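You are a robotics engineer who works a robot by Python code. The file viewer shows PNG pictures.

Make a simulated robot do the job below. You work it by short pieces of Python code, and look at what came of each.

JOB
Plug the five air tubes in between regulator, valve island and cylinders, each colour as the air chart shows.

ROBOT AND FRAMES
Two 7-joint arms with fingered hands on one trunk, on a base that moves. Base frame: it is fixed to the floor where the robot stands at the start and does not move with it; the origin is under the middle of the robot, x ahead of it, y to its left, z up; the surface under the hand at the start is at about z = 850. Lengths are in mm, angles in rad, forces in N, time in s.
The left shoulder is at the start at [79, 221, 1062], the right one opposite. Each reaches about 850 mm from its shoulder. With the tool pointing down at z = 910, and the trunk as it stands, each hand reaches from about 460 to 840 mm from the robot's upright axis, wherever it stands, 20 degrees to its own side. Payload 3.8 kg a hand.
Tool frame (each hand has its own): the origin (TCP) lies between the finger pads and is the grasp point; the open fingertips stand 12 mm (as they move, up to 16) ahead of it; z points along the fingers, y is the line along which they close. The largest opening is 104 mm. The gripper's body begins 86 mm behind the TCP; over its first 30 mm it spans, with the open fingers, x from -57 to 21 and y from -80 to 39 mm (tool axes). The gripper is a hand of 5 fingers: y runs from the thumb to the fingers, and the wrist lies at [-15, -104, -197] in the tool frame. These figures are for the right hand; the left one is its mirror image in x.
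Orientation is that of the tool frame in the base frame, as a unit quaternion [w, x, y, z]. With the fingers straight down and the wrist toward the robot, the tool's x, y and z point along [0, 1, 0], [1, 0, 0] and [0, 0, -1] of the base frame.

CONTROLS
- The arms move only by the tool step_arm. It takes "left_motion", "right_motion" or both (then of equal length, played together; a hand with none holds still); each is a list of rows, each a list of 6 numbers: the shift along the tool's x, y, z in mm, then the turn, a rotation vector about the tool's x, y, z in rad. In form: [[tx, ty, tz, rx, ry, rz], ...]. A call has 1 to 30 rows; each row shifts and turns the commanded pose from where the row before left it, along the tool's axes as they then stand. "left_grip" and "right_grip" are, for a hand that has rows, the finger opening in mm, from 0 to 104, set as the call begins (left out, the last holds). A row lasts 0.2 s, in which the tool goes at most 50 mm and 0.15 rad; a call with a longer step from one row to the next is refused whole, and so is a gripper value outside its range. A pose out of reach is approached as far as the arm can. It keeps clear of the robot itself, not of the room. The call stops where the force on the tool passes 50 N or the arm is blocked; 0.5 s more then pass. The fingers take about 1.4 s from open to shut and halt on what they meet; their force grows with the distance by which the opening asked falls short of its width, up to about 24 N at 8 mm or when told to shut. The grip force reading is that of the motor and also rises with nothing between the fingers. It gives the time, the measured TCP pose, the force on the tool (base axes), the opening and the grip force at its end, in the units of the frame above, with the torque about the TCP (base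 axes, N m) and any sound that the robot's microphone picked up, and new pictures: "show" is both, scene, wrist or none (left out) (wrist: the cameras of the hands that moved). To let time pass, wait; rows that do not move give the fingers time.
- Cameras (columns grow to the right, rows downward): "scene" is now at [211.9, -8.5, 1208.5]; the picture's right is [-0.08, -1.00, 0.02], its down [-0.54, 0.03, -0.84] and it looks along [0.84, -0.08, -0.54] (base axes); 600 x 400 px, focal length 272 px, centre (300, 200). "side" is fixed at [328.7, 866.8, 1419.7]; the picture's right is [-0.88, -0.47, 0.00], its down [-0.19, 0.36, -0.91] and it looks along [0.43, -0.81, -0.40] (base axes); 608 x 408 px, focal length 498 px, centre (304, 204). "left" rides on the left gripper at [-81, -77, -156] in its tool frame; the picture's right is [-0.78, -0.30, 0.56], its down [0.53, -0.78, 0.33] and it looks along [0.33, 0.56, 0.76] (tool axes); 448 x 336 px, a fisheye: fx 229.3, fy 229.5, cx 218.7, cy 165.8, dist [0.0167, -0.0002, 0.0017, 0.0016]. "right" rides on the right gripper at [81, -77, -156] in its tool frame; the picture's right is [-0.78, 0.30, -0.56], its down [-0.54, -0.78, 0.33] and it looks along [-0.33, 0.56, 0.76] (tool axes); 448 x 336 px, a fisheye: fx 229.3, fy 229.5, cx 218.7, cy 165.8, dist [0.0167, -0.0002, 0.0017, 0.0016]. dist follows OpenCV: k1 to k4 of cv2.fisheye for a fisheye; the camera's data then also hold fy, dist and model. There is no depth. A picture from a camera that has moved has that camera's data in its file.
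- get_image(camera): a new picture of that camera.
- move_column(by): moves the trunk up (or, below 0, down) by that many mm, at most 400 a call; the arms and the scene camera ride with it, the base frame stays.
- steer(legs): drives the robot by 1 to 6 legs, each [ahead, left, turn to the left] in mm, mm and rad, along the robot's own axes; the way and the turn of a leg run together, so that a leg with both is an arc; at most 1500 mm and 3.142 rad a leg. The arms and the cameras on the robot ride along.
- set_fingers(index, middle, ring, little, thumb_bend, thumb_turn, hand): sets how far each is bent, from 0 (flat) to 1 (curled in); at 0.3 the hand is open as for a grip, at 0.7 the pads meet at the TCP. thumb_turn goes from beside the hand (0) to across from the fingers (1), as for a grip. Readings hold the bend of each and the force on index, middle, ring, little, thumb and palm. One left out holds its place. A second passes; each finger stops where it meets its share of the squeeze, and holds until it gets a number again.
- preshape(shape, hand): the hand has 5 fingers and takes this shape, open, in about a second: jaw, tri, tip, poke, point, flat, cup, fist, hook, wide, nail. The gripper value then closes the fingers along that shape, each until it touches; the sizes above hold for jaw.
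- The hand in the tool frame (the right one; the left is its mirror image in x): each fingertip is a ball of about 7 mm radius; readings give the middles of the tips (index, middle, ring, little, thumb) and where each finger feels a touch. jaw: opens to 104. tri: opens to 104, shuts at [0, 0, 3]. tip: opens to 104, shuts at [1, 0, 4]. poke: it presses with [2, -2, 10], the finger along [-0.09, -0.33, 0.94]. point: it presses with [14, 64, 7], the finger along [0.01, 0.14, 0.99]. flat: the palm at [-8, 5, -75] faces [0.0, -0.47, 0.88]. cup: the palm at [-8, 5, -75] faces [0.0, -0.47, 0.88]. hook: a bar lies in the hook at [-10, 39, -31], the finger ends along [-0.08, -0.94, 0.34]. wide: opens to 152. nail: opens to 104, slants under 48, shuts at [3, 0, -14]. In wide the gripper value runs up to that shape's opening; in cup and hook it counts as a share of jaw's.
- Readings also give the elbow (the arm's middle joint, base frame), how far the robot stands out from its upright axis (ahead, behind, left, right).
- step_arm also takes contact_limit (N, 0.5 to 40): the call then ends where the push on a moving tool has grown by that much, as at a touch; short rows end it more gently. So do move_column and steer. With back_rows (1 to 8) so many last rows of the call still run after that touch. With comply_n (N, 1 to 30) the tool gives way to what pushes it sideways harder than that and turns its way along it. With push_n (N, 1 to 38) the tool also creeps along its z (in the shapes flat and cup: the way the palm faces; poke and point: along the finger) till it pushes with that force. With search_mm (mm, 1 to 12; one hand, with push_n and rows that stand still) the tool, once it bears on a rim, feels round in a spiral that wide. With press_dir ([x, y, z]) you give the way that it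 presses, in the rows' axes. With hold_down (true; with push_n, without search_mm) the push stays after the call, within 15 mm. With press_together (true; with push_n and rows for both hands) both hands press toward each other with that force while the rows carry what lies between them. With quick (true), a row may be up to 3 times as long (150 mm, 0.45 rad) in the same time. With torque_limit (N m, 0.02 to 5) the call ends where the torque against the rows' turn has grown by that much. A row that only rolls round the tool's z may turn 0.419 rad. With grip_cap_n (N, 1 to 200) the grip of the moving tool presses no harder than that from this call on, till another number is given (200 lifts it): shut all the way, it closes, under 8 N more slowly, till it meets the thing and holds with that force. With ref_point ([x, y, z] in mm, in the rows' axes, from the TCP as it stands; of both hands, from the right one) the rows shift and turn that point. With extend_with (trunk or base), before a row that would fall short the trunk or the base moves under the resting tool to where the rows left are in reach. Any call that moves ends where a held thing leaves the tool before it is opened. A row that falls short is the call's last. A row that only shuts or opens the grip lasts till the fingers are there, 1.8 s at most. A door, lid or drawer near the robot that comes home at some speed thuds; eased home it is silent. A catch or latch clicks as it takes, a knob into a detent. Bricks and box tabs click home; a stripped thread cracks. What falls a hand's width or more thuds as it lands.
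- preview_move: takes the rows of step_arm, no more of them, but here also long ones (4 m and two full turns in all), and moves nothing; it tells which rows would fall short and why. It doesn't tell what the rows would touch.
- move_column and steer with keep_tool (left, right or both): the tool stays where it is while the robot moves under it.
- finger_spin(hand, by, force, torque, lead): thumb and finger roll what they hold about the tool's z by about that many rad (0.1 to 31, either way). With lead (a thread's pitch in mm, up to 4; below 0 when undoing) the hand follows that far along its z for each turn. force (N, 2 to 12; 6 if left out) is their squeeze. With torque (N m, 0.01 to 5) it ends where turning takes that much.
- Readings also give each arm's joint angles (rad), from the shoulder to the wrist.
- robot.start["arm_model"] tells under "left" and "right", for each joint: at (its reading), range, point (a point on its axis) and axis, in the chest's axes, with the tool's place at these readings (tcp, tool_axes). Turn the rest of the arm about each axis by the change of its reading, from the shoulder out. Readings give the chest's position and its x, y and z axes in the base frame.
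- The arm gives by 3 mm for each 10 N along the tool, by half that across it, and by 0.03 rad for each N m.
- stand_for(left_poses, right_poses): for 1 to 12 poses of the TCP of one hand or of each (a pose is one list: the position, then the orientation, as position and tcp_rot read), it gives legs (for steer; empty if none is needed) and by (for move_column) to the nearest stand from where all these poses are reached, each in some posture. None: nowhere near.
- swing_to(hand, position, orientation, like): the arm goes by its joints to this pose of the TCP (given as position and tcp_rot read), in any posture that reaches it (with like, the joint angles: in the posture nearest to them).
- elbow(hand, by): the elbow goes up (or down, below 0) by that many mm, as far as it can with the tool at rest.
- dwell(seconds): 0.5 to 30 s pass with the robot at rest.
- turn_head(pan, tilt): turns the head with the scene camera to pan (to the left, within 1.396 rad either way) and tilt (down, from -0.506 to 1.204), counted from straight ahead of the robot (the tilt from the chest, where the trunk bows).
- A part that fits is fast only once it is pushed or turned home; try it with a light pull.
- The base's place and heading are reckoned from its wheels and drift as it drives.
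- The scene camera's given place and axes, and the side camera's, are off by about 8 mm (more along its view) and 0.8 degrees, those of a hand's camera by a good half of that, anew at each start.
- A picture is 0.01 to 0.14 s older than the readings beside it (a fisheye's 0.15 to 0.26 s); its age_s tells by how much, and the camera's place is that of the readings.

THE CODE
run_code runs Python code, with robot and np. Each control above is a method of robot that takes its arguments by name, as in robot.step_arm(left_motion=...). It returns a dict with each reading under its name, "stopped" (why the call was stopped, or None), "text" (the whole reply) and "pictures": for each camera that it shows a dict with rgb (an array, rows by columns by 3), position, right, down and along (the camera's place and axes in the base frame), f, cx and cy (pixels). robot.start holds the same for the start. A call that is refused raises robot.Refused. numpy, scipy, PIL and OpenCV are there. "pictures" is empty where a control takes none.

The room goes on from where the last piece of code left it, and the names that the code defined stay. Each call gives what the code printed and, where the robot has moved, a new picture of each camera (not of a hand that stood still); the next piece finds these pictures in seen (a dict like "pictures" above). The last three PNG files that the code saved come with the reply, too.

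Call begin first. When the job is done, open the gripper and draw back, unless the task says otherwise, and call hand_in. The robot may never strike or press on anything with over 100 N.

Request:
begin()

```text
The code runs in /workdir/runs/start0.
clock: 0.0
left_position: [427.8, 163.7, 1159.8]
left_tcp_rot: [0.0, 0.707, 0.707, 0.0]
left_wrist_force: [-0.2, -0.4, 0.5]
left_wrist_torque: [0.0, 0.01, -0.03]
left_opening: 103.7
left_grip_force: 0.1
left_shape: jaw
left_bend: [0.3, 0.3, 0.3, 0.3, 0.3, 0.97]
left_finger forces: [0.1, 0.0, 0.0, 0.0, 0.0, 0.0]
left_fingertips: [[-6.4, 58.5, 3.3], [10.8, 58.8, 4.2], [28.4, 60.7, -0.1], [43.7, 56.6, -18.8], [0.1, -59.7, 2.5]]
left_joint angles: [2.136, 0.853, -0.932, 2.0, 1.531, -2.011, 1.068]
left_elbow: [273.5, 421.2, 1144.4]
right_position: [442.5, -287.0, 1146.0]
right_tcp_rot: [0.001, 0.707, 0.707, 0.001]
right_wrist_force: [0.4, 0.2, -0.7]
right_wrist_torque: [-0.02, 0.04, 0.0]
right_opening: 103.6
right_grip_force: 0.0
right_shape: jaw
right_bend: [0.3, 0.3, 0.3, 0.3, 0.3, 0.97]
right_finger forces: [0.0, 0.0, 0.1, 0.0, 0.1, 0.1]
right_fingertips: [[5.3, 58.1, 3.5], [-11.0, 59.1, 2.7], [-28.6, 58.8, 0.1], [-43.7, 57.5, -18.6], [0.5, -59.1, 1.3]]
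right_joint angles: [0.356, 2.051, 0.576, 1.981, 1.944, -1.4, 0.635]
right_elbow: [90.0, -472.3, 1213.0]
trunk travel left (down, up): [-150.0, 306.0]
robot x, y, heading: [-1.5, -1.5, 0.002]
stands out: [517.0, 327.0, 502.0, 551.0]
chest position: [40.6, 0.7, 1071.2]
chest axes: [[0.97, 0.0, -0.243], [0.0, 1.0, 0.0], [0.243, 0.0, 0.97]]
head pan, tilt: [-0.082, 0.326]
at 0 s; pictures: scene, right, left, side
```

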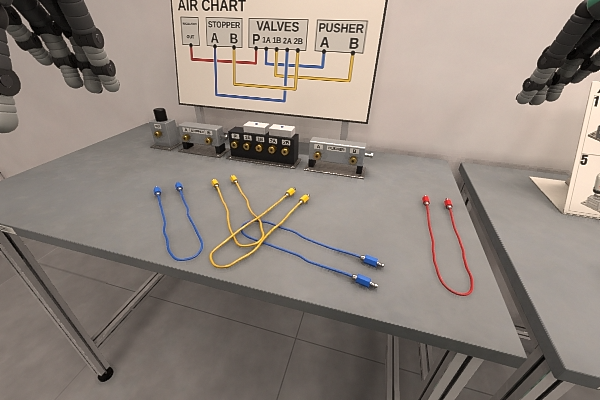

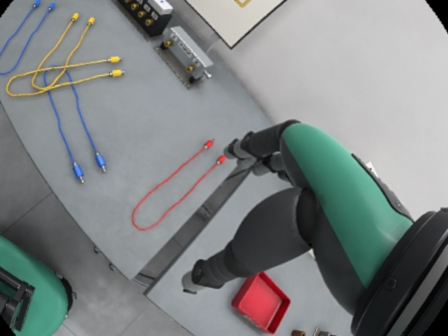

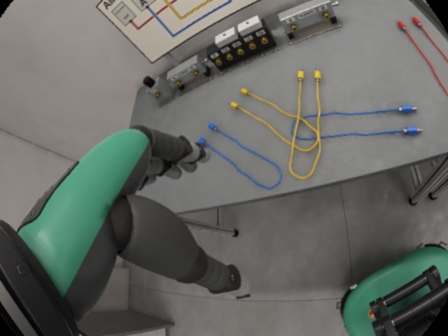

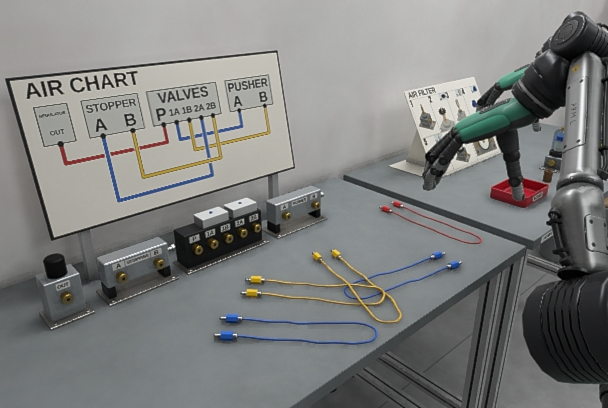

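```python
from PIL import Image
import cv2, os
print(os.getcwd())
S=robot.start
print(S.keys())
for k,p in S['pictures'].items():
    print(k,{a:(b if a!='rgb' else b.shape) for a,b in p.items()})
def save(img,name,box=None,s=3):
    if box is not None:
        x0,y0,x1,y1=box; img=img[y0:y1,x0:x1]
    im=cv2.resize(img,None,fx=s,fy=s,interpolation=cv2.INTER_CUBIC)
    Image.fromarray(im).save(name)
save(S['pictures']['side']['rgb'],'a.png',(0,40,340,340),4)
save(S['pictures']['scene']['rgb'],'b.png',(130,0,490,310),4)
print(S['arm_model'])
```

```text
/workdir/runs/start0
dict_keys(['stopped', 'text', 'clock', 'left_position', 'left_tcp_rot', 'left_wrist_force', 'left_wrist_torque', 'left_opening', 'left_grip_force', 'left_shape', 'left_bend', 'left_finger forces', 'left_fingertips', 'left_joint angles', 'left_elbow', 'right_position', 'right_tcp_rot', 'right_wrist_force', 'right_wrist_torque', 'right_opening', 'right_grip_force', 'right_shape', 'right_bend', 'right_finger forces', 'right_fingertips', 'right_joint angles', 'right_elbow', 'trunk travel left (down, up)', 'robot x, y, heading', 'stands out', 'chest position', 'chest axes', 'head pan, tilt', 'pictures', 'arm_model'])
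scene {'position': array([ 211.9,   -8.5, 1208.5]), 'right': array([-0.0796, -0.9966,  0.0199]), 'down': array([-0.54  ,  0.0263, -0.8412]), 'along': array([ 0.8379, -0.0777, -0.5403]), 'f': 272.5, 'cx': 300.0, 'cy': 200.0, 'age_s': 0.037, 'rgb': (400, 600, 3)}
right {'position': array([ 364.3, -205.4, 1301.9]), 'right': array([ 0.2963, -0.7767,  0.5557]), 'down': array([-0.7777, -0.534 , -0.3316]), 'along': array([ 0.5543, -0.334 , -0.7623]), 'f': 229.3, 'cx': 218.7, 'cy': 165.8, 'fy': 229.5, 'dist': array([ 0.0167, -0.0002,  0.0017,  0.0016]), 'model': 'fisheye', 'age_s': 0.213, 'rgb': (336, 448, 3)}
left {'position': array([ 352.1,   83.9, 1315.4]), 'right': array([-0.2938, -0.7768, -0.5572]), 'down': array([-0.777 ,  0.5335, -0.3341]), 'along': array([ 0.5567,  0.3348, -0.7603]), 'f': 229.3, 'cx': 218.7, 'cy': 165.8, 'fy': 229.5, 'dist': array([ 0.0167, -0.0002,  0.0017,  0.0016]), 'model': 'fisheye', 'age_s': 0.198, 'rgb': (336, 448, 3)}
side {'position': array([ 328.7,  866.8, 1419.7]), 'right': array([-0.8831, -0.4693,  0.    ]), 'down': array([-0.1898,  0.3571, -0.9146]), 'along': array([ 0.4292, -0.8076, -0.4044]), 'f': 498.2, 'cx': 304.0, 'cy': 204.0, 'age_s': 0.017, 'rgb': (408, 608, 3)}
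{'left': {'at': [2.13611, 0.85312, -0.93201, 1.99962, 1.52996, -2.0101, 1.06867], 'range': [[-1.15192, 2.96706], [-0.40143, 2.56563], [-2.56563, 2.56563], [0.03491, 2.51327], [-2.86234, 2.86234], [-2.00713, 2.00713], [-3.00197, 3.00197]], 'point': [[39.7, 152.1, 0.2], [39.7, 221.1, 0.2], [88.3, 287.1, 31.1], [207.5, 425.5, 127.6], [218.8, 356.0, 210.8], [206.1, 179.0, 346.0], [248.8, 179.0, 311.4]], 'axis': [[0.0, -1.0, 0.0], [-0.5359, 0.0, 0.8443], [-0.5553, -0.7533, -0.3524], [0.8094, -0.3921, -0.4372], [0.057, 0.7934, -0.606], [-0.551, -0.4812, -0.6818], [-0.7778, 0.0, 0.6285]], 'slides': [False, False, False, False, False, False, False], 'tcp': [355.3, 164.0, 180.0], 'tool_axes': [[0.0, 1.0, 0.0001], [0.97, 0.0, 0.2429], [0.2429, 0.0, -0.97]]}, 'right': {'at': [0.35535, 2.05146, 0.57648, 1.98077, 1.94482, -1.40045, 0.6346], 'range': [[-1.15192, 2.96706], [-0.40143, 2.56563], [-2.56563, 2.56563], [0.03491, 2.51327], [-2.86234, 2.86234], [-2.00713, 2.00713], [-3.00197, 3.00197]], 'point': [[39.7, -152.1, 0.2], [39.7, -221.1, 0.2], [25.6, -298.8, 38.2], [10.9, -472.6, 148.8], [80.0, -432.3, 222.9], [220.7, -301.9, 336.8], [263.5, -301.9, 302.2]], 'axis': [[0.0, -1.0, 0.0], [-0.9375, 0.0, -0.3481], [-0.1609, -0.8867, 0.4334], [-0.7698, 0.3876, 0.5071], [0.6306, 0.5846, 0.5104], [0.373, -0.8051, 0.4612], [0.7777, 0.0002, -0.6287]], 'slides': [False, False, False, False, False, False, False], 'tcp': [369.9, -286.9, 170.8], 'tool_axes': [[-0.0003, 1.0, -0.0002], [0.9701, 0.0004, 0.2427], [0.2427, -0.0001, -0.9701]]}}
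at 0 s; pictures: a.png, b.png
```

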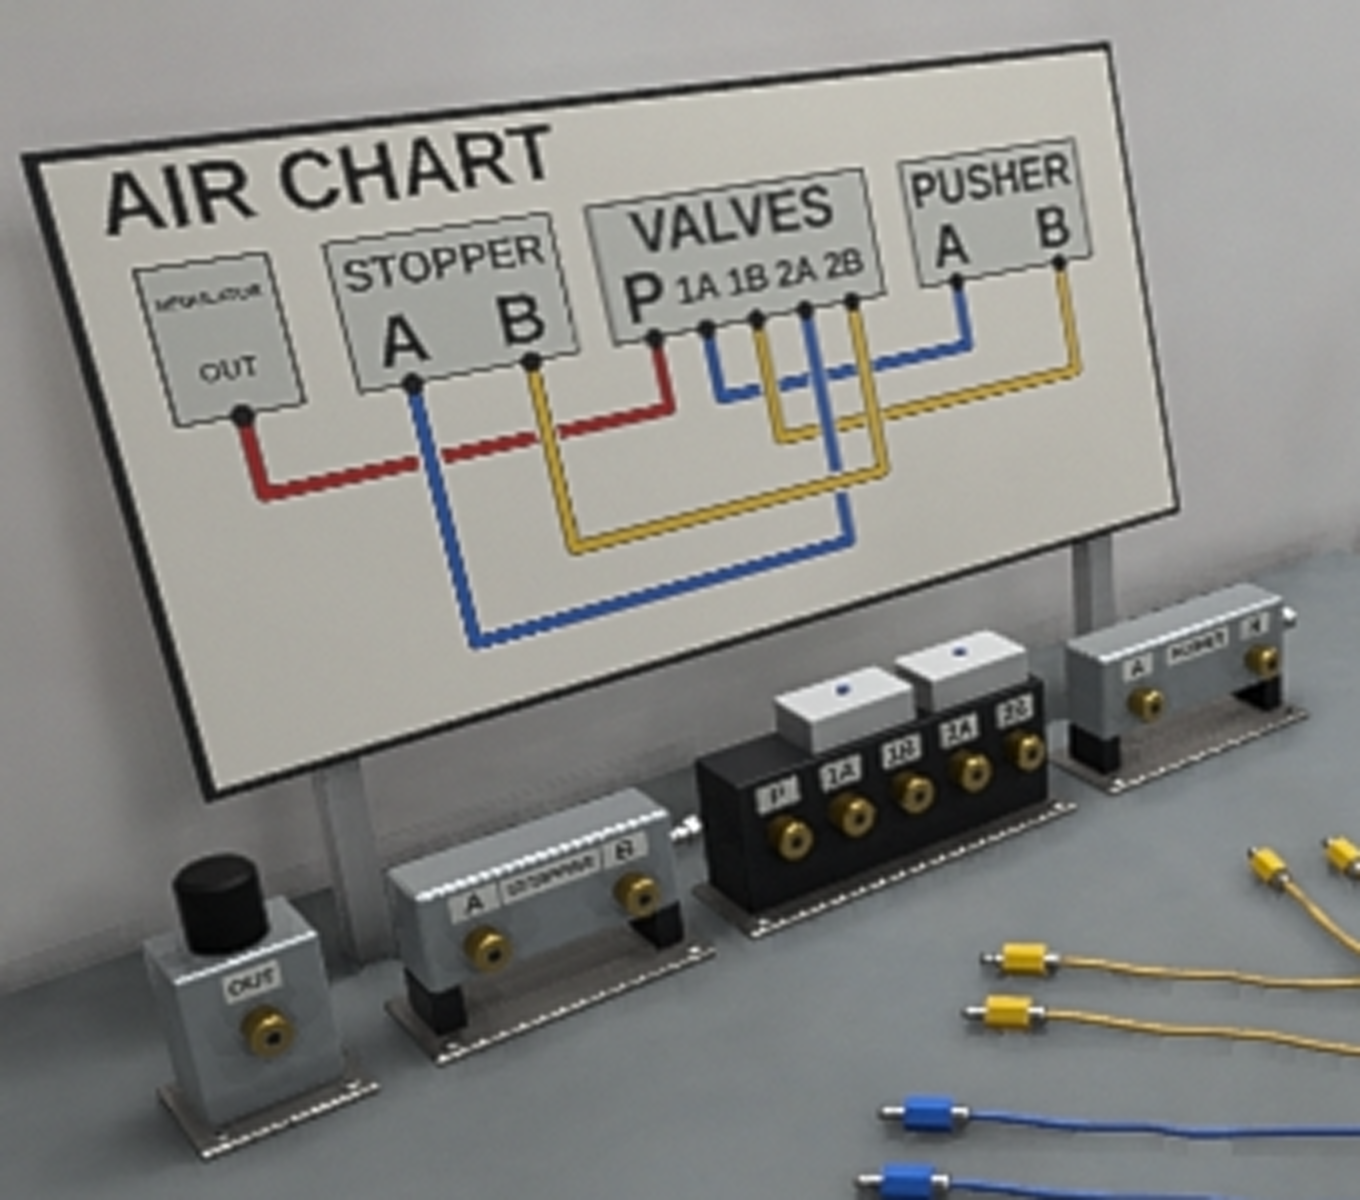

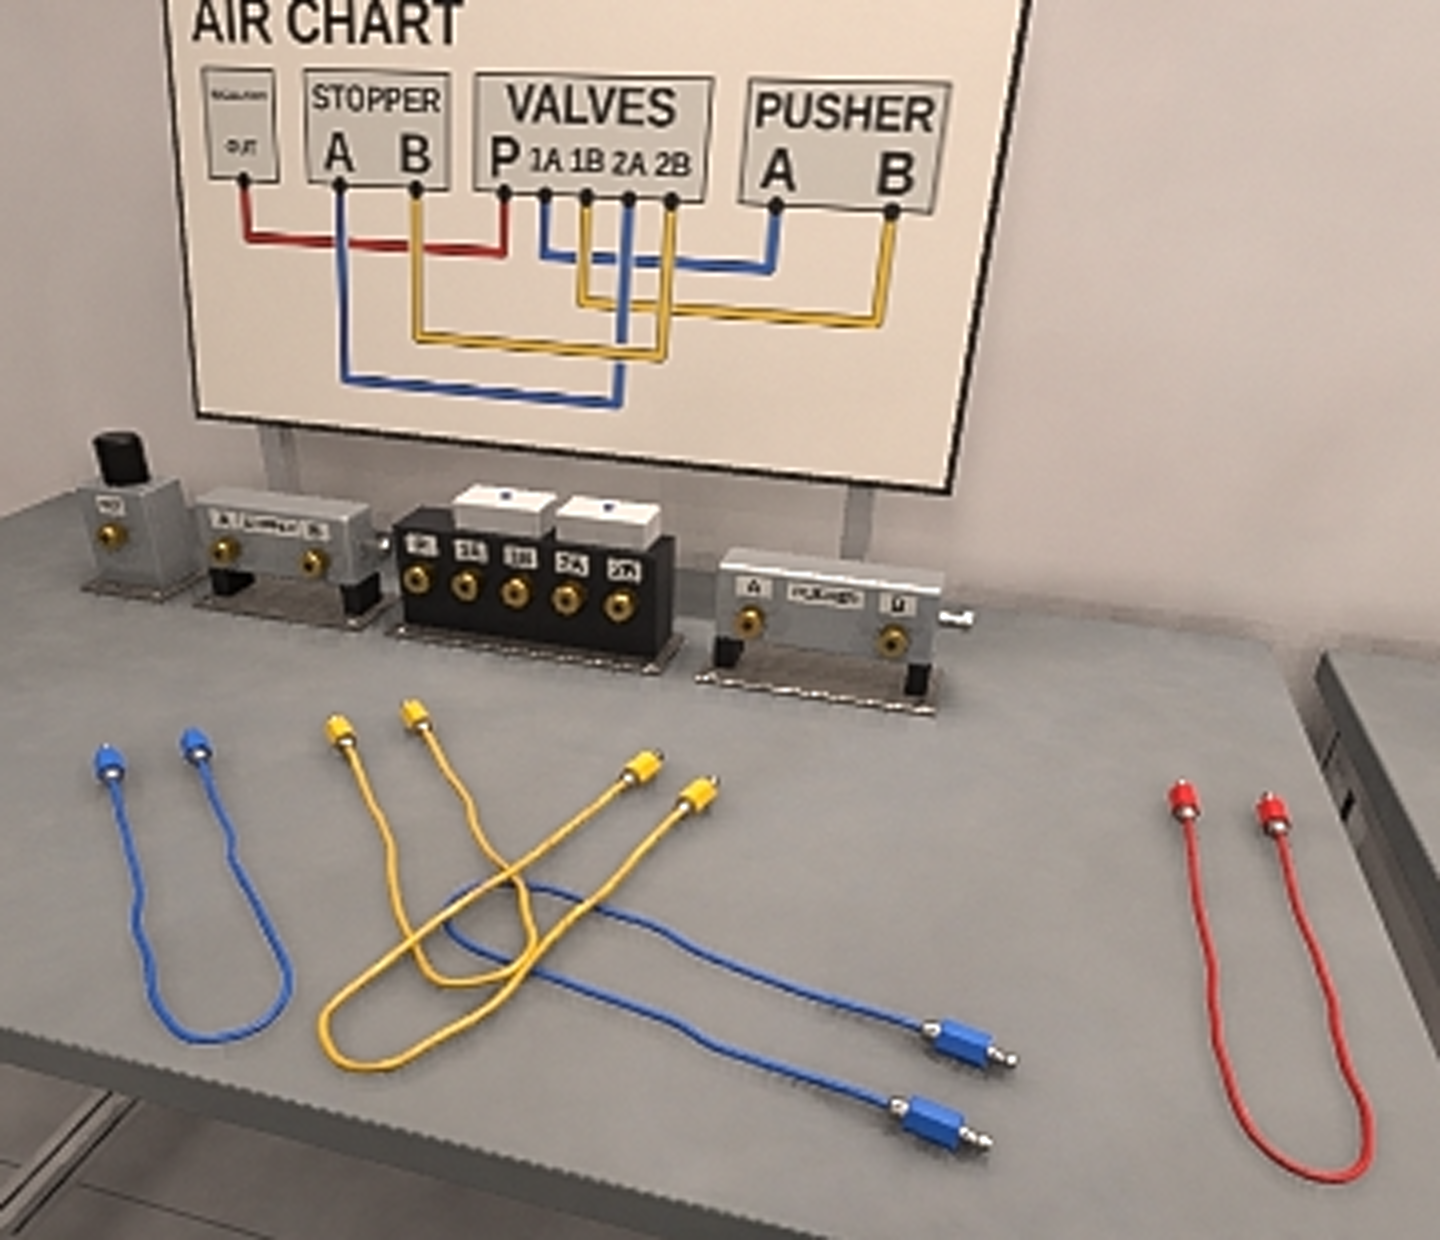

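```python
from scipy.spatial.transform import Rotation as Rot
np.set_printoptions(precision=1,suppress=True,linewidth=160)
def ray(p,u,v):
    if p.get('model')=='fisheye':
        K=np.array([[p['f'],0,p['cx']],[0,p['fy'],p['cy']],[0,0,1]])
        x=(u-p['cx'])/p['f']; y=(v-p['cy'])/p['fy']
        td=np.hypot(x,y); th=td; k=p['dist']
        for i in range(20):
            th=td/(1+k[0]*th**2+k[1]*th**4+k[2]*th**6+k[3]*th**8)
        s=np.sin(th)/max(td,1e-9)
        d=np.array([x*s,y*s,np.cos(th)])
    else:
        d=np.array([(u-p['cx'])/p['f'],(v-p['cy'])/p['f'],1.])
    d=d[0]*np.array(p['right'])+d[1]*np.array(p['down'])+d[2]*np.array(p['along'])
    return np.array(p['position'],float),d/np.linalg.norm(d)
def proj(p,X):
    X=np.array(X,float)-np.array(p['position'])
    c=np.array([X@p['right'],X@p['down'],X@p['along']])
    if p.get('model')=='fisheye':
        r=np.hypot(c[0],c[1]); th=np.arctan2(r,c[2]); k=p['dist']
        td=th*(1+k[0]*th**2+k[1]*th**4+k[2]*th**6+k[3]*th**8)
        return np.array([p['cx']+p['f']*td*c[0]/max(r,1e-9),p['cy']+p['fy']*td*c[1]/max(r,1e-9)])
    return np.array([p['cx']+p['f']*c[0]/c[2],p['cy']+p['f']*c[1]/c[2]])
def onz(p,u,v,z):
    o,d=ray(p,u,v); return o+d*(z-o[2])/d[2]
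def tri(obs):
    A=np.zeros((3,3));b=np.zeros(3);rs=[]
    for p,u,v in obs:
        o,d=ray(p,u,v); M=np.eye(3)-np.outer(d,d); A+=M;b+=M@o; rs.append((o,M))
    X=np.linalg.solve(A,b)
    return X,np.array([np.linalg.norm(M@(X-o)) for o,M in rs])
P0=S['pictures']
sc,sd=P0['scene'],P0['side']
def a_(x,y): return ((x+.5)/4-.5,(y+.5)/4-.5+40)
def b_(x,y): return ((x+.5)/4-.5+130,(y+.5)/4-.5)
ports={'OUT':((271,1036),(108,537)),'SA':((492,954),(220,553)),'SB':((642,897),(312,565)),'P':((795,841),(414,580)),'1A':((857,818),(463,586)),'1B':((917,795),(514,593)),'2A':((975,774),(566,600)),'2B':((1030,753),(619,607)),'PA':((1151,706),(748,624)),'PB':((1268,662),(891,642))}
for k,(a,b) in ports.items():
    print(k,*tri([(sd,*a_(*a)),(sc,*b_(*b))]))
pl={'b1':((910,1180),(108,762)),'b2':((928,1112),(196,745)),'y1':((1008,1012),(340,730)),'y2':((1024,959),(415,715)),'y3':((1268,864),(645,767)),'y4':((1343,855),(699,795))}
for k,(a,b) in pl.items():
    print(k,*tri([(sd,*a_(*a)),(sc,*b_(*b))]))
for k,b in {'b3':(962,1043),'b4':(932,1120),'r1':(1183,800),'r2':(1272,810)}.items():
    print(k,onz(sc,*b_(*b),857))
save(P0['left']['rgb'],'a.png',(120,0,448,220),4)
save(P0['right']['rgb'],'b.png',(0,0,260,260),4)
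save(P0['side']['rgb'],'c.png',(200,170,520,370),4)
```

```text
OUT [1091.5  381.2  893. ] [13.8 13.8]
SA [1052.2  282.9  893.8] [13.1 13.1]
SB [1023.7  206.8  894.3] [12.7 12.7]
P [988.  125.3 896. ] [11.9 11.9]
1A [974.   88.3 896.3] [12. 12.]
1B [960.1  50.5 896.3] [11.7 11.7]
2A [945.7  12.9 896.3] [11.7 11.7]
2B [931.7 -24.6 896.5] [11.5 11.5]
PA [ 898.3 -112.4  897.6] [10.8 10.8]
PB [ 861.9 -203.4  899.4] [10.6 10.6]
b1 [797.4 289.7 854.7] [13.8 13.8]
b2 [819.5 244.2 853.4] [13.1 13.1]
y1 [831.2 157.8 855.1] [13.5 13.5]
y2 [850.3 112.7 855.2] [13. 13.]
y3 [778.9 -35.3 855.7] [11.4 11.4]
y4 [745.4 -65.4 855.6] [11.5 11.5]
b3 [ 551.8 -168.4  857. ]
b4 [ 509.6 -143.   857. ]
r1 [ 743.8 -364.2  857. ]
r2 [ 730.3 -413.3  857. ]
at 0 s; pictures: a.png, b.png, c.png
```

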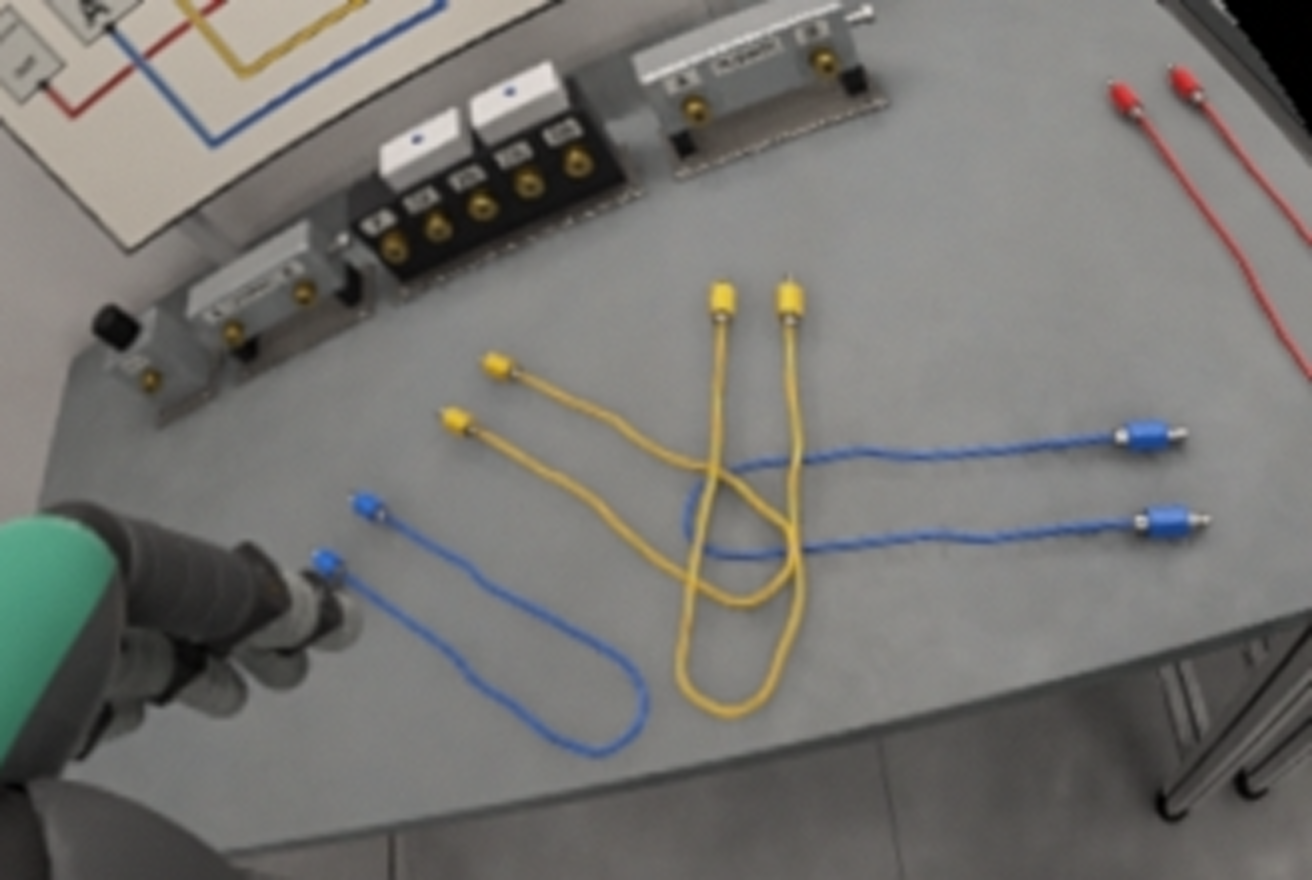

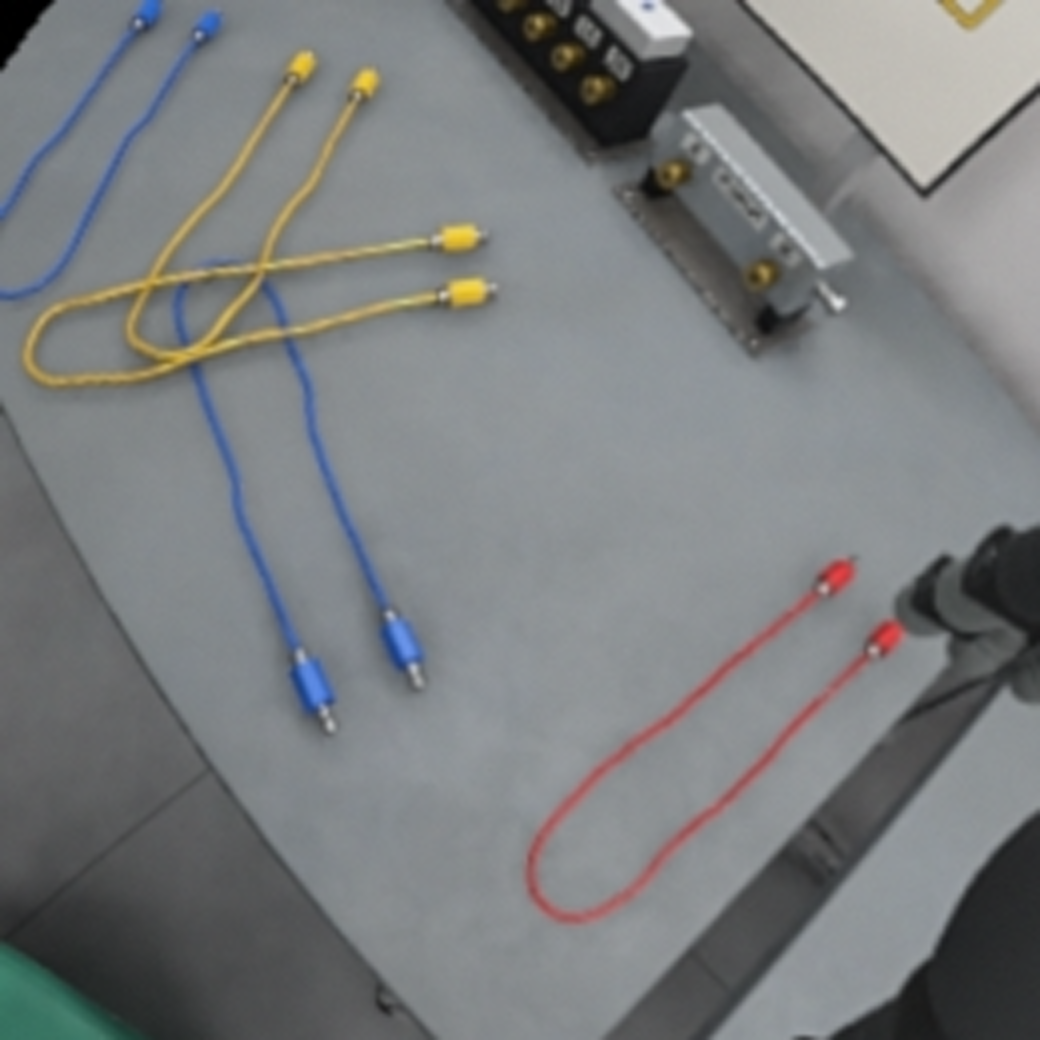

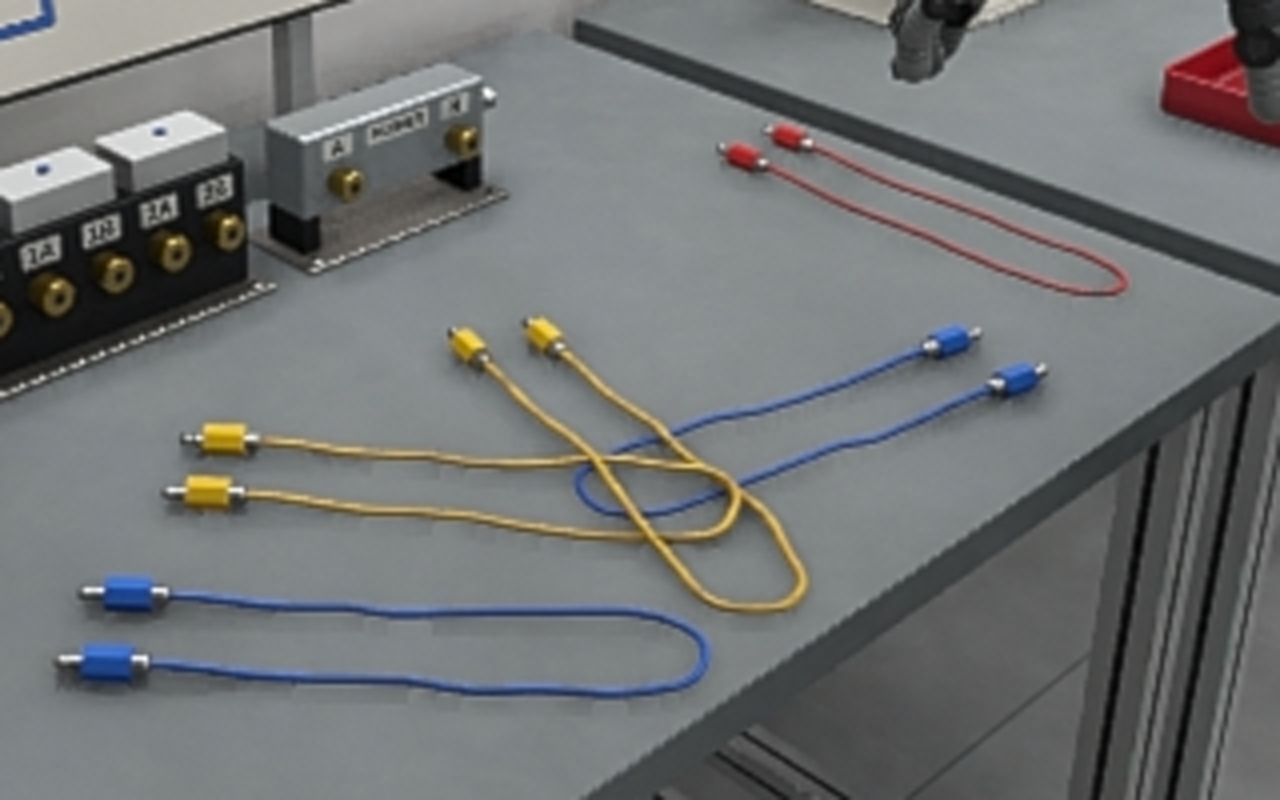

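```python
Z=[[0]*6]
for sh in ['tri','tip','nail']:
    r=robot.preshape(shape=sh,hand='right')
    print(sh,r['right_opening'],r['right_fingertips'],r['right_bend'])
    for g in [40,18]:
        r=robot.step_arm(right_motion=Z,right_grip=g)
        print(g,r['right_opening'],r['right_fingertips'],r['right_bend'])
r=robot.preshape(shape='tri',hand='right')
r=robot.step_arm(right_motion=Z,right_grip=18)
r=robot.preshape(shape='tip',hand='left')
r=robot.step_arm(left_motion=Z,left_grip=18)
r=robot.turn_head(pan=-0.8,tilt=0.1); Image.fromarray(r['pictures']['scene']['rgb']).resize((1200,800)).save('a.png')
r=robot.turn_head(pan=0.6,tilt=0.1); Image.fromarray(r['pictures']['scene']['rgb']).resize((1200,800)).save('b.png')
r=robot.turn_head(pan=0.2,tilt=0.9); Image.fromarray(r['pictures']['scene']['rgb']).resize((1200,800)).save('c.png')
print(r['text'])
```

```text
tri 101.9 [[8.9, 57.8, 2.5], [-9.0, 59.6, 4.0], [-24.7, -7.3, -50.0], [-35.8, -8.3, -55.8], [0.5, -59.1, 1.3]] [0.31, 0.3, 0.92, 0.92, 0.3, 0.97]
40 39.2 [[9.7, 25.6, 4.4], [-8.0, 26.1, 3.8], [-25.0, -5.9, -55.0], [-35.6, -7.3, -61.8], [0.6, -27.0, 3.2]] [0.56, 0.55, 0.95, 0.96, 0.55, 1.0]
18 17.3 [[9.4, 16.0, 4.0], [-8.3, 16.2, 3.5], [-25.0, -5.9, -55.0], [-36.9, -7.3, -61.2], [-0.6, -17.7, 3.6]] [0.63, 0.64, 0.95, 0.96, 0.64, 1.0]
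tip 90.2 [[0.9, 58.0, 1.8], [-8.7, -3.9, -44.9], [-25.0, -5.9, -55.0], [-36.9, -7.3, -61.2], [0.4, -58.7, 2.2]] [0.32, 0.92, 0.95, 0.96, 0.34, 0.98]
40 38.0 [[0.3, 27.6, 3.5], [-9.2, -3.9, -46.8], [-25.0, -5.9, -55.0], [-36.0, -7.6, -61.8], [-0.1, -27.6, 3.2]] [0.54, 0.93, 0.95, 0.96, 0.55, 1.0]
18 15.2 [[0.6, 13.4, 3.2], [-9.2, -3.9, -46.8], [-25.5, -7.2, -55.7], [-36.0, -7.6, -61.8], [0.1, -15.2, 3.4]] [0.66, 0.93, 0.95, 0.96, 0.65, 1.0]
nail 93.5 [[0.4, 54.9, 3.2], [-9.2, -3.9, -46.8], [-25.5, -7.2, -55.7], [-36.0, -7.6, -61.8], [-0.1, -58.8, 1.4]] [0.32, 0.93, 0.95, 0.96, 0.35, 0.99]
40 39.8 [[1.2, 24.9, -14.6], [-10.0, -4.8, -48.2], [-25.5, -7.2, -55.7], [-37.0, -8.2, -62.5], [1.2, -26.2, -16.0]] [0.67, 0.93, 0.96, 0.97, 0.44, 1.0]
18 17.2 [[2.1, 15.5, -13.4], [-8.8, -3.4, -47.0], [-24.6, -7.1, -54.8], [-35.8, -7.9, -61.6], [1.4, -16.3, -15.3]] [0.73, 0.93, 0.95, 0.96, 0.5, 1.0]
clock: 22.8
left_position: [427.8, 163.7, 1159.8]
left_tcp_rot: [0.0, 0.707, 0.707, 0.0]
left_wrist_force: [-0.8, -0.3, 1.1]
left_wrist_torque: [-0.01, 0.0, 0.02]
left_opening: 18.4
left_grip_force: 0.1
left_shape: tip
left_bend: [0.63, 0.93, 0.95, 0.96, 0.64, 1.0]
left_finger forces: [0.0, 0.0, 0.0, 0.1, 0.0, 0.1]
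left_fingertips: [[-0.4, 15.5, 3.7], [9.7, -4.1, -47.1], [24.8, -7.6, -54.4], [36.9, -8.0, -61.8], [-0.1, -17.5, 3.1]]
left_joint angles: [2.136, 0.853, -0.932, 2.0, 1.531, -2.011, 1.068]
left_elbow: [273.5, 421.2, 1144.4]
right_position: [442.5, -287.0, 1146.1]
right_tcp_rot: [0.001, 0.707, 0.707, 0.001]
right_wrist_force: [0.2, 0.1, 0.1]
right_wrist_torque: [-0.01, -0.01, -0.02]
right_opening: 18.3
right_grip_force: 0.1
right_shape: tri
right_bend: [0.63, 0.63, 0.95, 0.96, 0.63, 1.0]
right_finger forces: [0.0, 0.0, 0.0, 0.0, 0.1, 0.1]
right_fingertips: [[8.6, 15.5, 3.7], [-9.2, 16.4, 4.4], [-24.6, -7.1, -54.8], [-35.8, -7.9, -61.6], [-0.2, -16.4, 2.9]]
right_joint angles: [0.356, 2.051, 0.576, 1.981, 1.944, -1.4, 0.635]
right_elbow: [90.0, -472.3, 1213.0]
trunk travel left (down, up): [-150.0, 306.0]
robot x, y, heading: [-1.5, -1.5, 0.002]
stands out: [497.0, 327.0, 502.0, 551.0]
chest position: [40.5, 0.7, 1071.3]
chest axes: [[0.97, 0.0, -0.2429], [0.0, 1.0, 0.0], [0.2429, 0.0, 0.97]]
head pan, tilt: [0.202, 0.901]
at 23 s; pictures: scene, right, left, side, a.png, b.png, c.png
```

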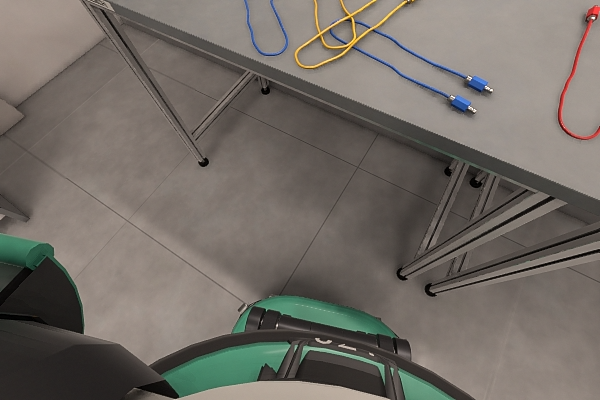

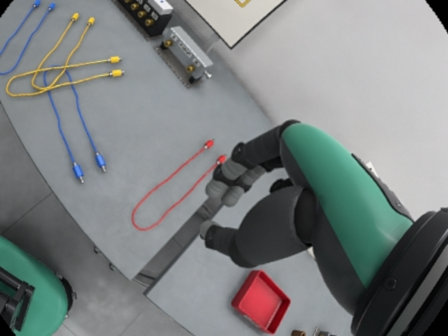

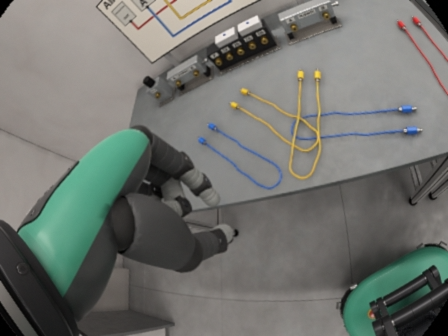

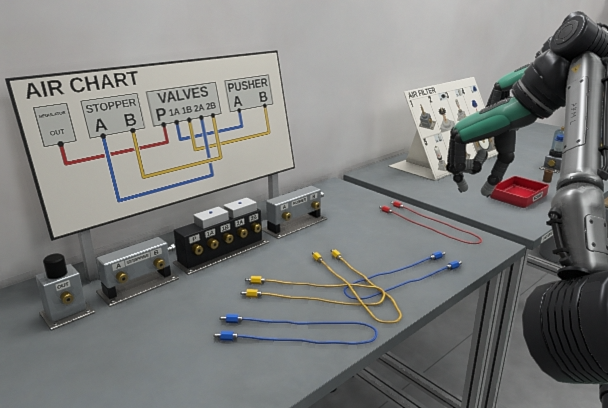

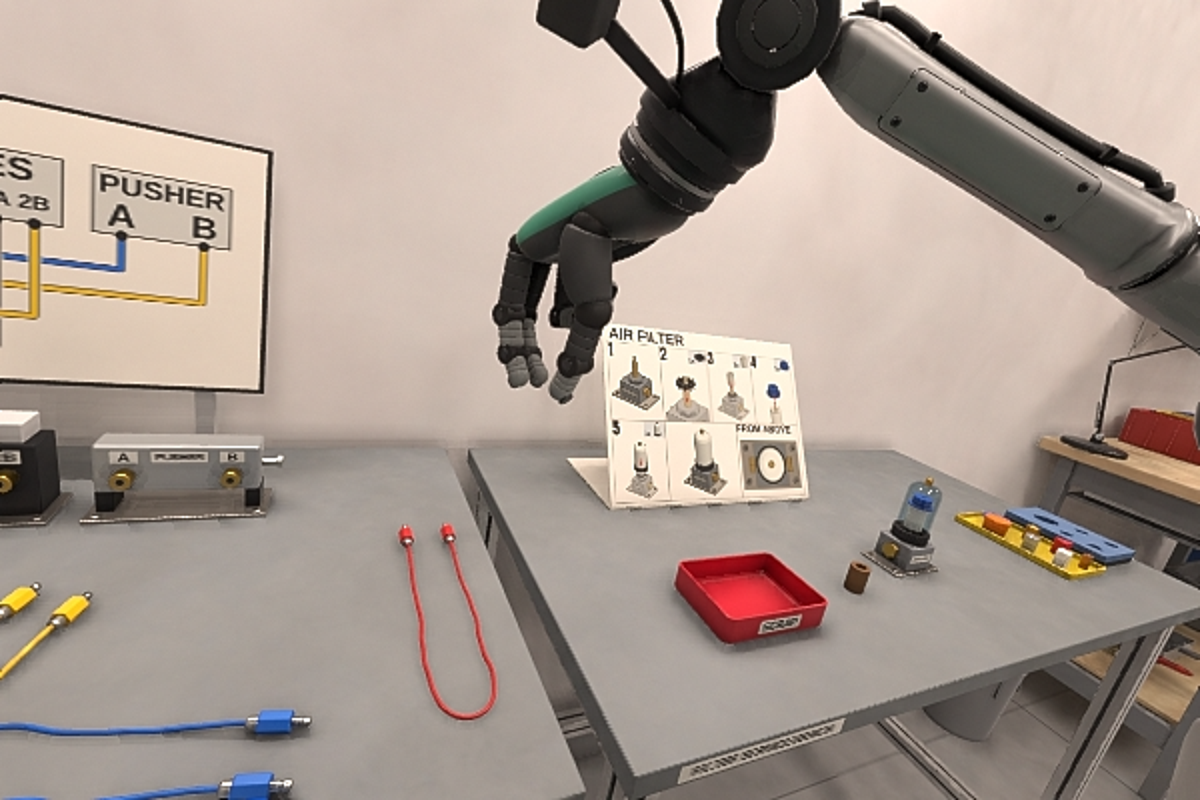

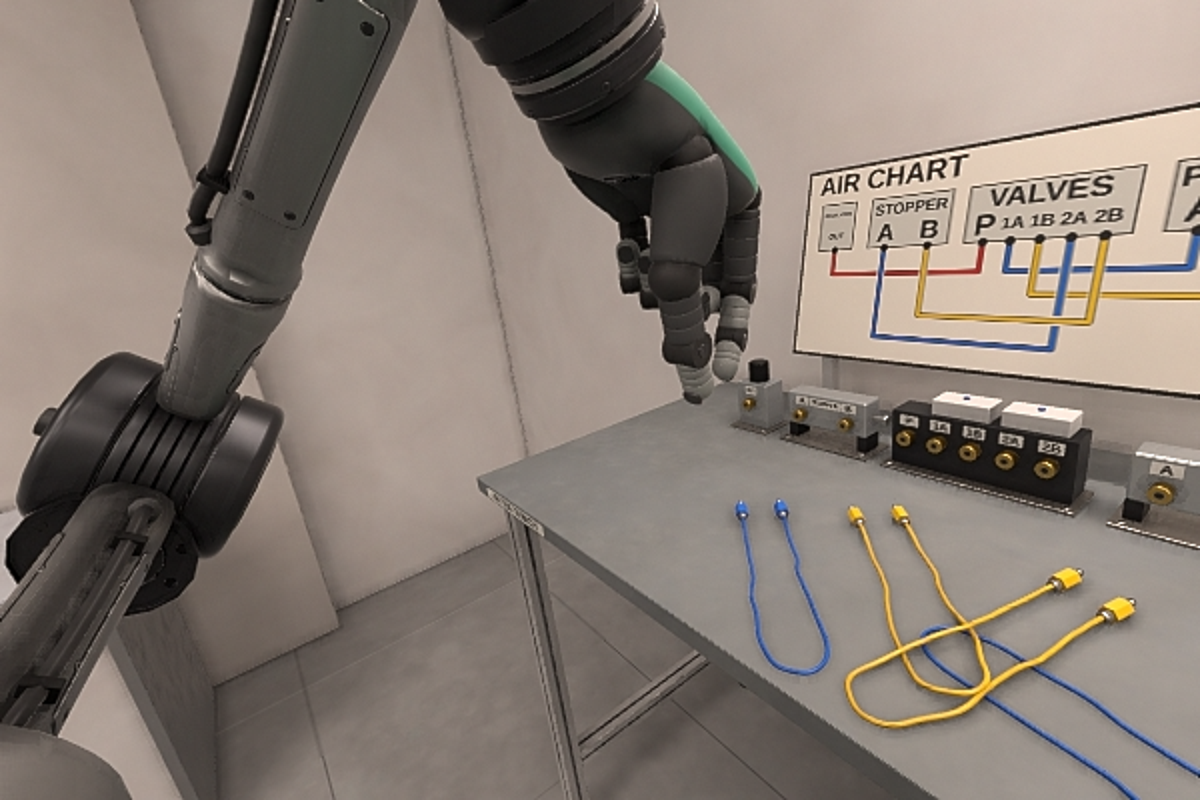

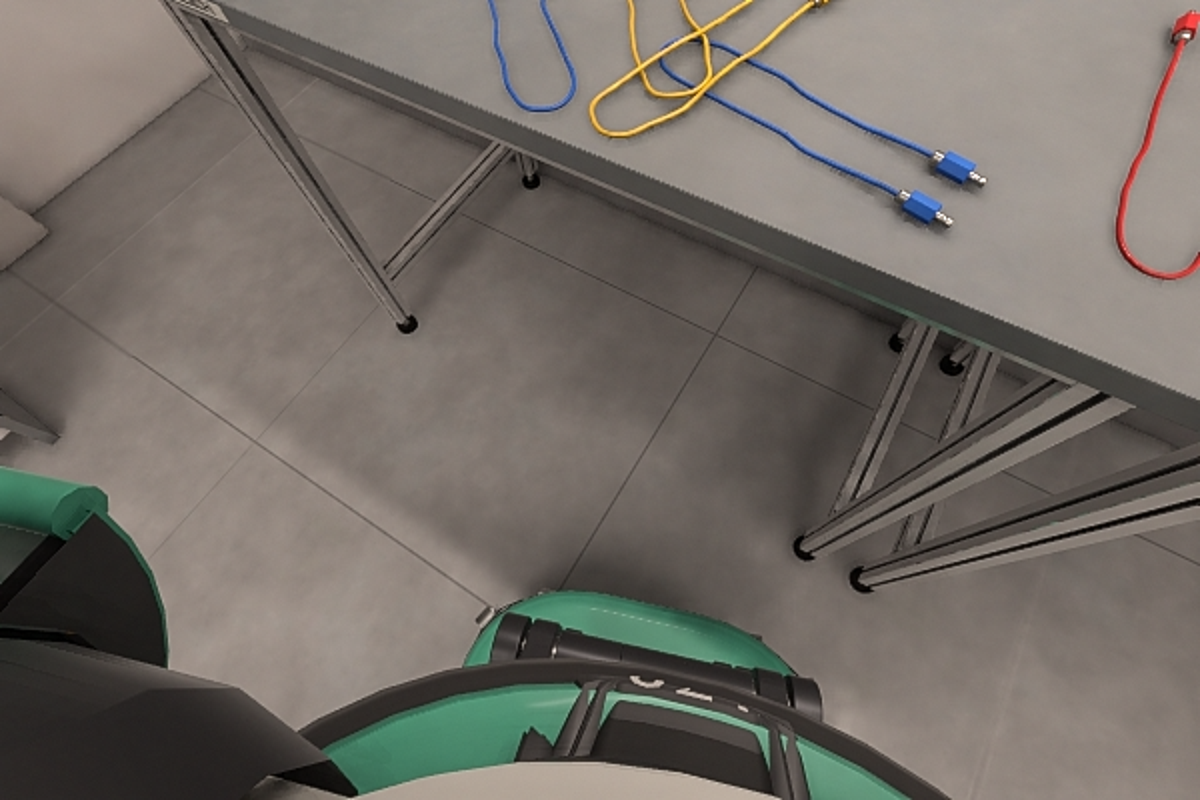

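```python
pc=r['pictures']['scene']
hd=-0.374
U=np.array([np.cos(hd),np.sin(hd),0]);V=np.array([-np.sin(hd),np.cos(hd),0]);W=np.array([0,0,1.])
def uv(X): return np.array([X@U,X@V,X[2]])
print('edge',uv(onz(pc,115,1,850)),uv(onz(pc,599,200,850)))
print('edge',uv(onz(sc,1,222,850)),uv(onz(sc,527,359,850)),uv(onz(sc,150,123,850)),uv(onz(sc,448,160,850)))
print('legs',uv(onz(pc,203,163,0)),uv(onz(pc,402,275,0)),uv(onz(pc,265,90,0)))
for z in [150,250,350,450]: print('base front',z,onz(pc,315,303,z),onz(pc,330,322,z+200))
# chart corners
for a,b in [((208,800),(197,414)),((1178,512),(950,492))]:
    X,e=tri([(sd,*a_(*a)),(sc,*b_(*b))]);print('chart',uv(X),e)
for a,b in [((243,415),(244,180)),((1060,263),(892,211)),((652,338),(504,192))]:
    X,e=tri([(sd,*a_(*a)),(sc,*b_(*b))]);print('chart',uv(X),e)
for a,b in [((215,870),(117,440)),((843,690),(506,495)),((960,651),(609,507))]:
    X,e=tri([(sd,*a_(*a)),(sc,*b_(*b))]);print('tops',uv(X),e)
tubes={'b12':[(110,778),(128,840),(140,890),(138,930),(152,990),(172,1030),(205,1042),(255,1030),(288,995),(280,945),(255,895),(235,865),(228,825),(202,760)],
'y12':[(347,745),(385,825),(392,870),(400,915),(425,970),(460,985),(505,972),(533,940),(520,880),(480,835),(465,795),(425,730)],
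'y34':[(627,780),(560,835),(510,870),(440,915),(370,975),(330,1010),(323,1035),(350,1066),(390,1062),(440,1035),(500,1000),(540,945),(600,895),(635,850),(682,808)],
'b34':[(925,1028),(800,995),(710,955),(660,928),(590,900),(520,885),(470,890),(445,915),(465,945),(540,975),(680,1025),(720,1050),(800,1072),(892,1105)],
'r':[(1187,818),(1200,900),(1213,970),(1213,1030),(1235,1110),(1280,1165),(1335,1180),(1367,1160),(1365,1115),(1340,1040),(1328,980),(1295,910),(1279,830)]}
for k,t in tubes.items():
    X=np.array([onz(sc,*b_(*q),853) for q in t]); print(k,np.linalg.norm(np.diff(X,axis=0),axis=1).sum(),uv(X[0]),uv(X[-1]))
print([uv(onz(pc,x/2,y/2,858)) for x,y in [(930,155),(942,160),(972,175),(987,182)]])
print([uv(onz(pc,x/2,y/2,858)) for x,y in [(897,194),(908,200),(938,215),(953,222)]])
```

```text
edge [445.5 721.9 850. ] [ 455.4 -133.5  850. ]
edge [455.7 792.  850. ] [ 465.7 -165.2  850. ] [1107.6  994.8  850. ] [1119.6 -160.5  850. ]
legs [492.3 951.    0. ] [ 509.6 -123.9    0. ] [1061.   968.2    0. ]
base front 150 [244.9  27.3 150. ] [191.7 -22.9 350. ]
base front 250 [238.1  26.3 250. ] [189.8 -18.1 450. ]
base front 350 [231.4  25.2 350. ] [188.  -13.2 550. ]
base front 450 [224.6  24.1 450. ] [186.1  -8.3 650. ]
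chart [988.4 735.  966. ] [13.5 13.5]
chart [987.7 107.9 969.6] [10.9 10.9]
chart [1024.8  673.4 1141.1] [10.2 10.2]
chart [1022.   174.2 1142.2] [8.4 8.4]
chart [1025.3  455.2 1141.7] [9.5 9.5]
tops [914.  753.5 962.9] [11.2 11.2]
tops [914.1 417.3 954.7] [11.4 11.4]
tops [914.  337.5 955.4] [10.7 10.7]
b12 553.5383040376053 [645.8 562.9 853. ] [681.9 524.2 853. ]
y12 541.4116250041782 [727.8 448.7 853. ] [761.9 410.8 853. ]
y34 548.4074783998641 [745.1 262.6 853. ] [725.4 221.  853. ]
b34 524.5747669978496 [583.9  61.6 853. ] [533.3  69.9 853. ]
r 558.8829403125371 [811.7 -69.4 853. ] [ 815.4 -120.8  853. ]
[array([562.9,  66.3, 858. ]), array([562.2,  57.2, 858. ]), array([558. ,  34.3, 858. ]), array([556.5,  23.3, 858. ])]
[array([514.6,  73.4, 858. ]), array([513. ,  64.9, 858. ]), array([509.8,  42.6, 858. ]), array([508.7,  31.9, 858. ])]
at 23 s; pictures: none, as the robot has not moved
```

```python
from scipy.optimize import least_squares
AM=S['arm_model']
def q2R(q): return Rot.from_quat([q[1],q[2],q[3],q[0]]).as_matrix()
def R2q(R):
    x,y,z,w=Rot.from_matrix(R).as_quat(); return [float(w),float(x),float(y),float(z)]
def rv(v): return Rot.from_rotvec(v).as_matrix()
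def fk(h,q):
    m=AM[h]; R=np.eye(3); t=np.zeros(3); pts=[]
    for i in range(7):
        a=np.array(m['axis'][i]);a=a/np.linalg.norm(a);p=np.array(m['point'][i])
        pts.append(R@p+t)
        d=q[i]-m['at'][i]; K=np.array([[0,-a[2],a[1]],[a[2],0,-a[0]],[-a[1],a[0],0]])
        Ri=np.eye(3)+np.sin(d)*K+(1-np.cos(d))*K@K
        t=R@(p-Ri@p)+t; R=R@Ri
    return R@np.array(m['tcp'])+t,R@np.array(m['tool_axes']).T,np.array(pts)
def ik(h,p,R,q0,cp,cR):
    pl=cR.T@(p-cp);Rl=cR.T@R
    rg=np.array(AM[h]['range'])
    def f(q):
        a,b,_=fk(h,q)
        return np.r_[(a-pl),200*Rot.from_matrix(b@Rl.T).as_rotvec(),0.5*(q-q0)]
    s=least_squares(f,np.clip(q0,rg[:,0]+.06,rg[:,1]-.06),bounds=(rg[:,0]+.05,rg[:,1]-.05),max_nfev=60)
    return s.x,np.linalg.norm(s.fun[:6]),(cR@fk(h,s.x)[2].T).T+cp
def gripR(h,psi,th,opt='A'):
    # psi: heading of plug nose (world), th: forward tilt
    n=np.array([np.cos(psi),np.sin(psi),0]); l=np.array([-np.sin(psi),np.cos(psi),0])
    z=np.sin(th)*n-np.cos(th)*W
    y=l if (h=='right')==(opt=='A') else -l
    return np.array([np.cross(y,z),y,z]).T
cR0=np.array(S['chest axes']).T; cp0=np.array(S['chest position'])
np.set_printoptions(precision=2)
for opt,th in [('A',0.5),('A',0.2),('B',0.0),('B',0.2)]:
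    print(opt,th)
    for x,y in [(700,200),(700,0),(700,-200),(700,-400),(550,0),(550,-200),(400,-200),(400,-400)]:
        q0=np.array(S['right_joint angles'])
        best=None
        for q00 in [q0,np.array([0.6,0.8,0.3,1.2,1.9,-1.2,-0.6]),np.array([1.2,0.5,0.8,1.0,-1.0,1.2,0.])]:
            q,e,pts=ik('right',np.array([x,y,895.]),gripR('right',0,th,opt),q00,cp0,cR0)
            if best is None or e<best[1]-1: best=(q,e,pts)
        print(x,y,best[0],round(best[1],1),best[2][3].round(0))
```

```text
A 0.5
700 200 [ 1.83 -0.35 -1.54  0.34  1.85 -0.84 -1.16] 2.9 [ 343.  -92. 1067.]
700 0 [ 1.36  0.17 -0.66  1.16  1.06 -1.28 -1.14] 0.0 [ 350. -252.  954.]
700 -200 [-1.09  2.38  1.21  1.2   2.38 -0.85 -1.6 ] 0.0 [ 305. -402. 1106.]
700 -400 [-1.1   2.38  0.98  0.6   2.81 -1.26 -2.14] 0.0 [ 306. -404. 1096.]
550 0 [-0.79  2.52  1.01  1.91  1.74 -0.44 -0.51] 0.0 [ 304. -371. 1176.]
550 -200 [-0.64  1.97  0.82  1.95  2.17 -0.66 -1.3 ] 0.0 [ 196. -481. 1131.]
400 -200 [-0.01  1.21  0.41  2.46  1.67 -1.16 -1.  ] 6.8 [  82. -498.  967.]
400 -400 [-0.1   0.9   0.85  2.06  1.79 -1.68 -1.55] 0.0 [  42. -463.  901.]
A 0.2
700 200 [ 1.85 -0.35 -1.56  0.26  2.04 -0.97 -1.15] 36.6 [ 343.  -92. 1070.]
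700 0 [ 1.59 -0.   -0.61  0.63  1.16 -1.45 -1.23] 0.0 [ 369. -202. 1020.]
700 -200 [ 1.54  0.34 -0.51  0.7   1.25 -1.64 -1.46] 0.0 [ 356. -303. 1010.]
700 -400 [ 1.79  0.52 -0.76  0.19  1.45 -1.64 -1.94] 25.6 [ 344. -347. 1076.]
550 0 [-1.1   2.52  1.37  1.67  1.99 -0.85 -0.72] 0.6 [ 328. -368. 1112.]
550 -200 [-0.77  2.13  0.94  1.7   2.38 -0.95 -1.29] 0.0 [ 237. -456. 1139.]
400 -200 [-0.08  1.67  0.4   2.3   2.09 -1.   -1.  ] 0.0 [ 118. -510. 1092.]
400 -400 [ 0.02  1.13  0.63  1.89  1.89 -1.76 -1.37] 0.0 [  78. -492.  951.]
B 0.0
700 200 [ 1.89 -0.35 -1.57  0.6   1.17 -1.64  2.42] 130.9 [ 343.  -92. 1080.]
700 0 [ 1.87 -0.35 -1.57  0.26  1.03 -1.8   2.08] 44.0 [ 343.  -92. 1077.]
700 -200 [ 1.71 -0.05 -0.77  0.41  0.13 -1.92  1.73] 0.0 [ 370. -184. 1052.]
700 -400 [ 1.65  0.34 -0.77  0.58  0.18 -1.81  1.49] 0.0 [ 361. -299. 1035.]
550 0 [ 0.76 -0.35 -0.52  1.65 -0.85 -1.96  1.56] 114.9 [ 234. -106.  840.]
550 -200 [ 2.13  0.56 -1.89  1.61  1.47 -1.96  2.51] 0.0 [ 332. -351. 1134.]
400 -200 [-0.54  2.52  0.89  2.21  1.83 -1.73  2.86] 0.0 [ 268. -373. 1226.]
400 -400 [ 0.1   2.14  0.07  2.27  1.48 -1.59  2.35] 0.0 [ 131. -465. 1215.]
B 0.2
700 200 [ 1.86 -0.35 -1.57  0.66  1.05 -1.61  2.53] 113.8 [ 343.  -92. 1074.]
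700 0 [ 1.86 -0.35 -1.57  0.31  0.95 -1.77  2.21] 21.4 [ 343.  -92. 1073.]
700 -200 [ 1.37 -0.12 -0.24  0.93 -0.55 -1.96  1.62] 0.0 [ 352. -180.  962.]
700 -400 [-1.07  2.52  1.14  1.    1.22 -1.51  2.01] 0.0 [ 326. -370. 1114.]
550 0 [ 0.72 -0.35 -0.57  1.7  -0.89 -1.96  1.67] 87.1 [ 225. -105.  835.]
550 -200 [-0.98  2.52  1.23  1.79  1.36 -1.88  2.7 ] 0.0 [ 320. -369. 1139.]
400 -200 [-0.39  2.52  0.79  2.34  1.76 -1.6   2.95] 12.8 [ 244. -374. 1249.]
400 -400 [ 0.33  2.04 -0.13  2.41  1.29 -1.57  2.48] 0.0 [  97. -483. 1192.]
at 23 s; pictures: none, as the robot has not moved
```

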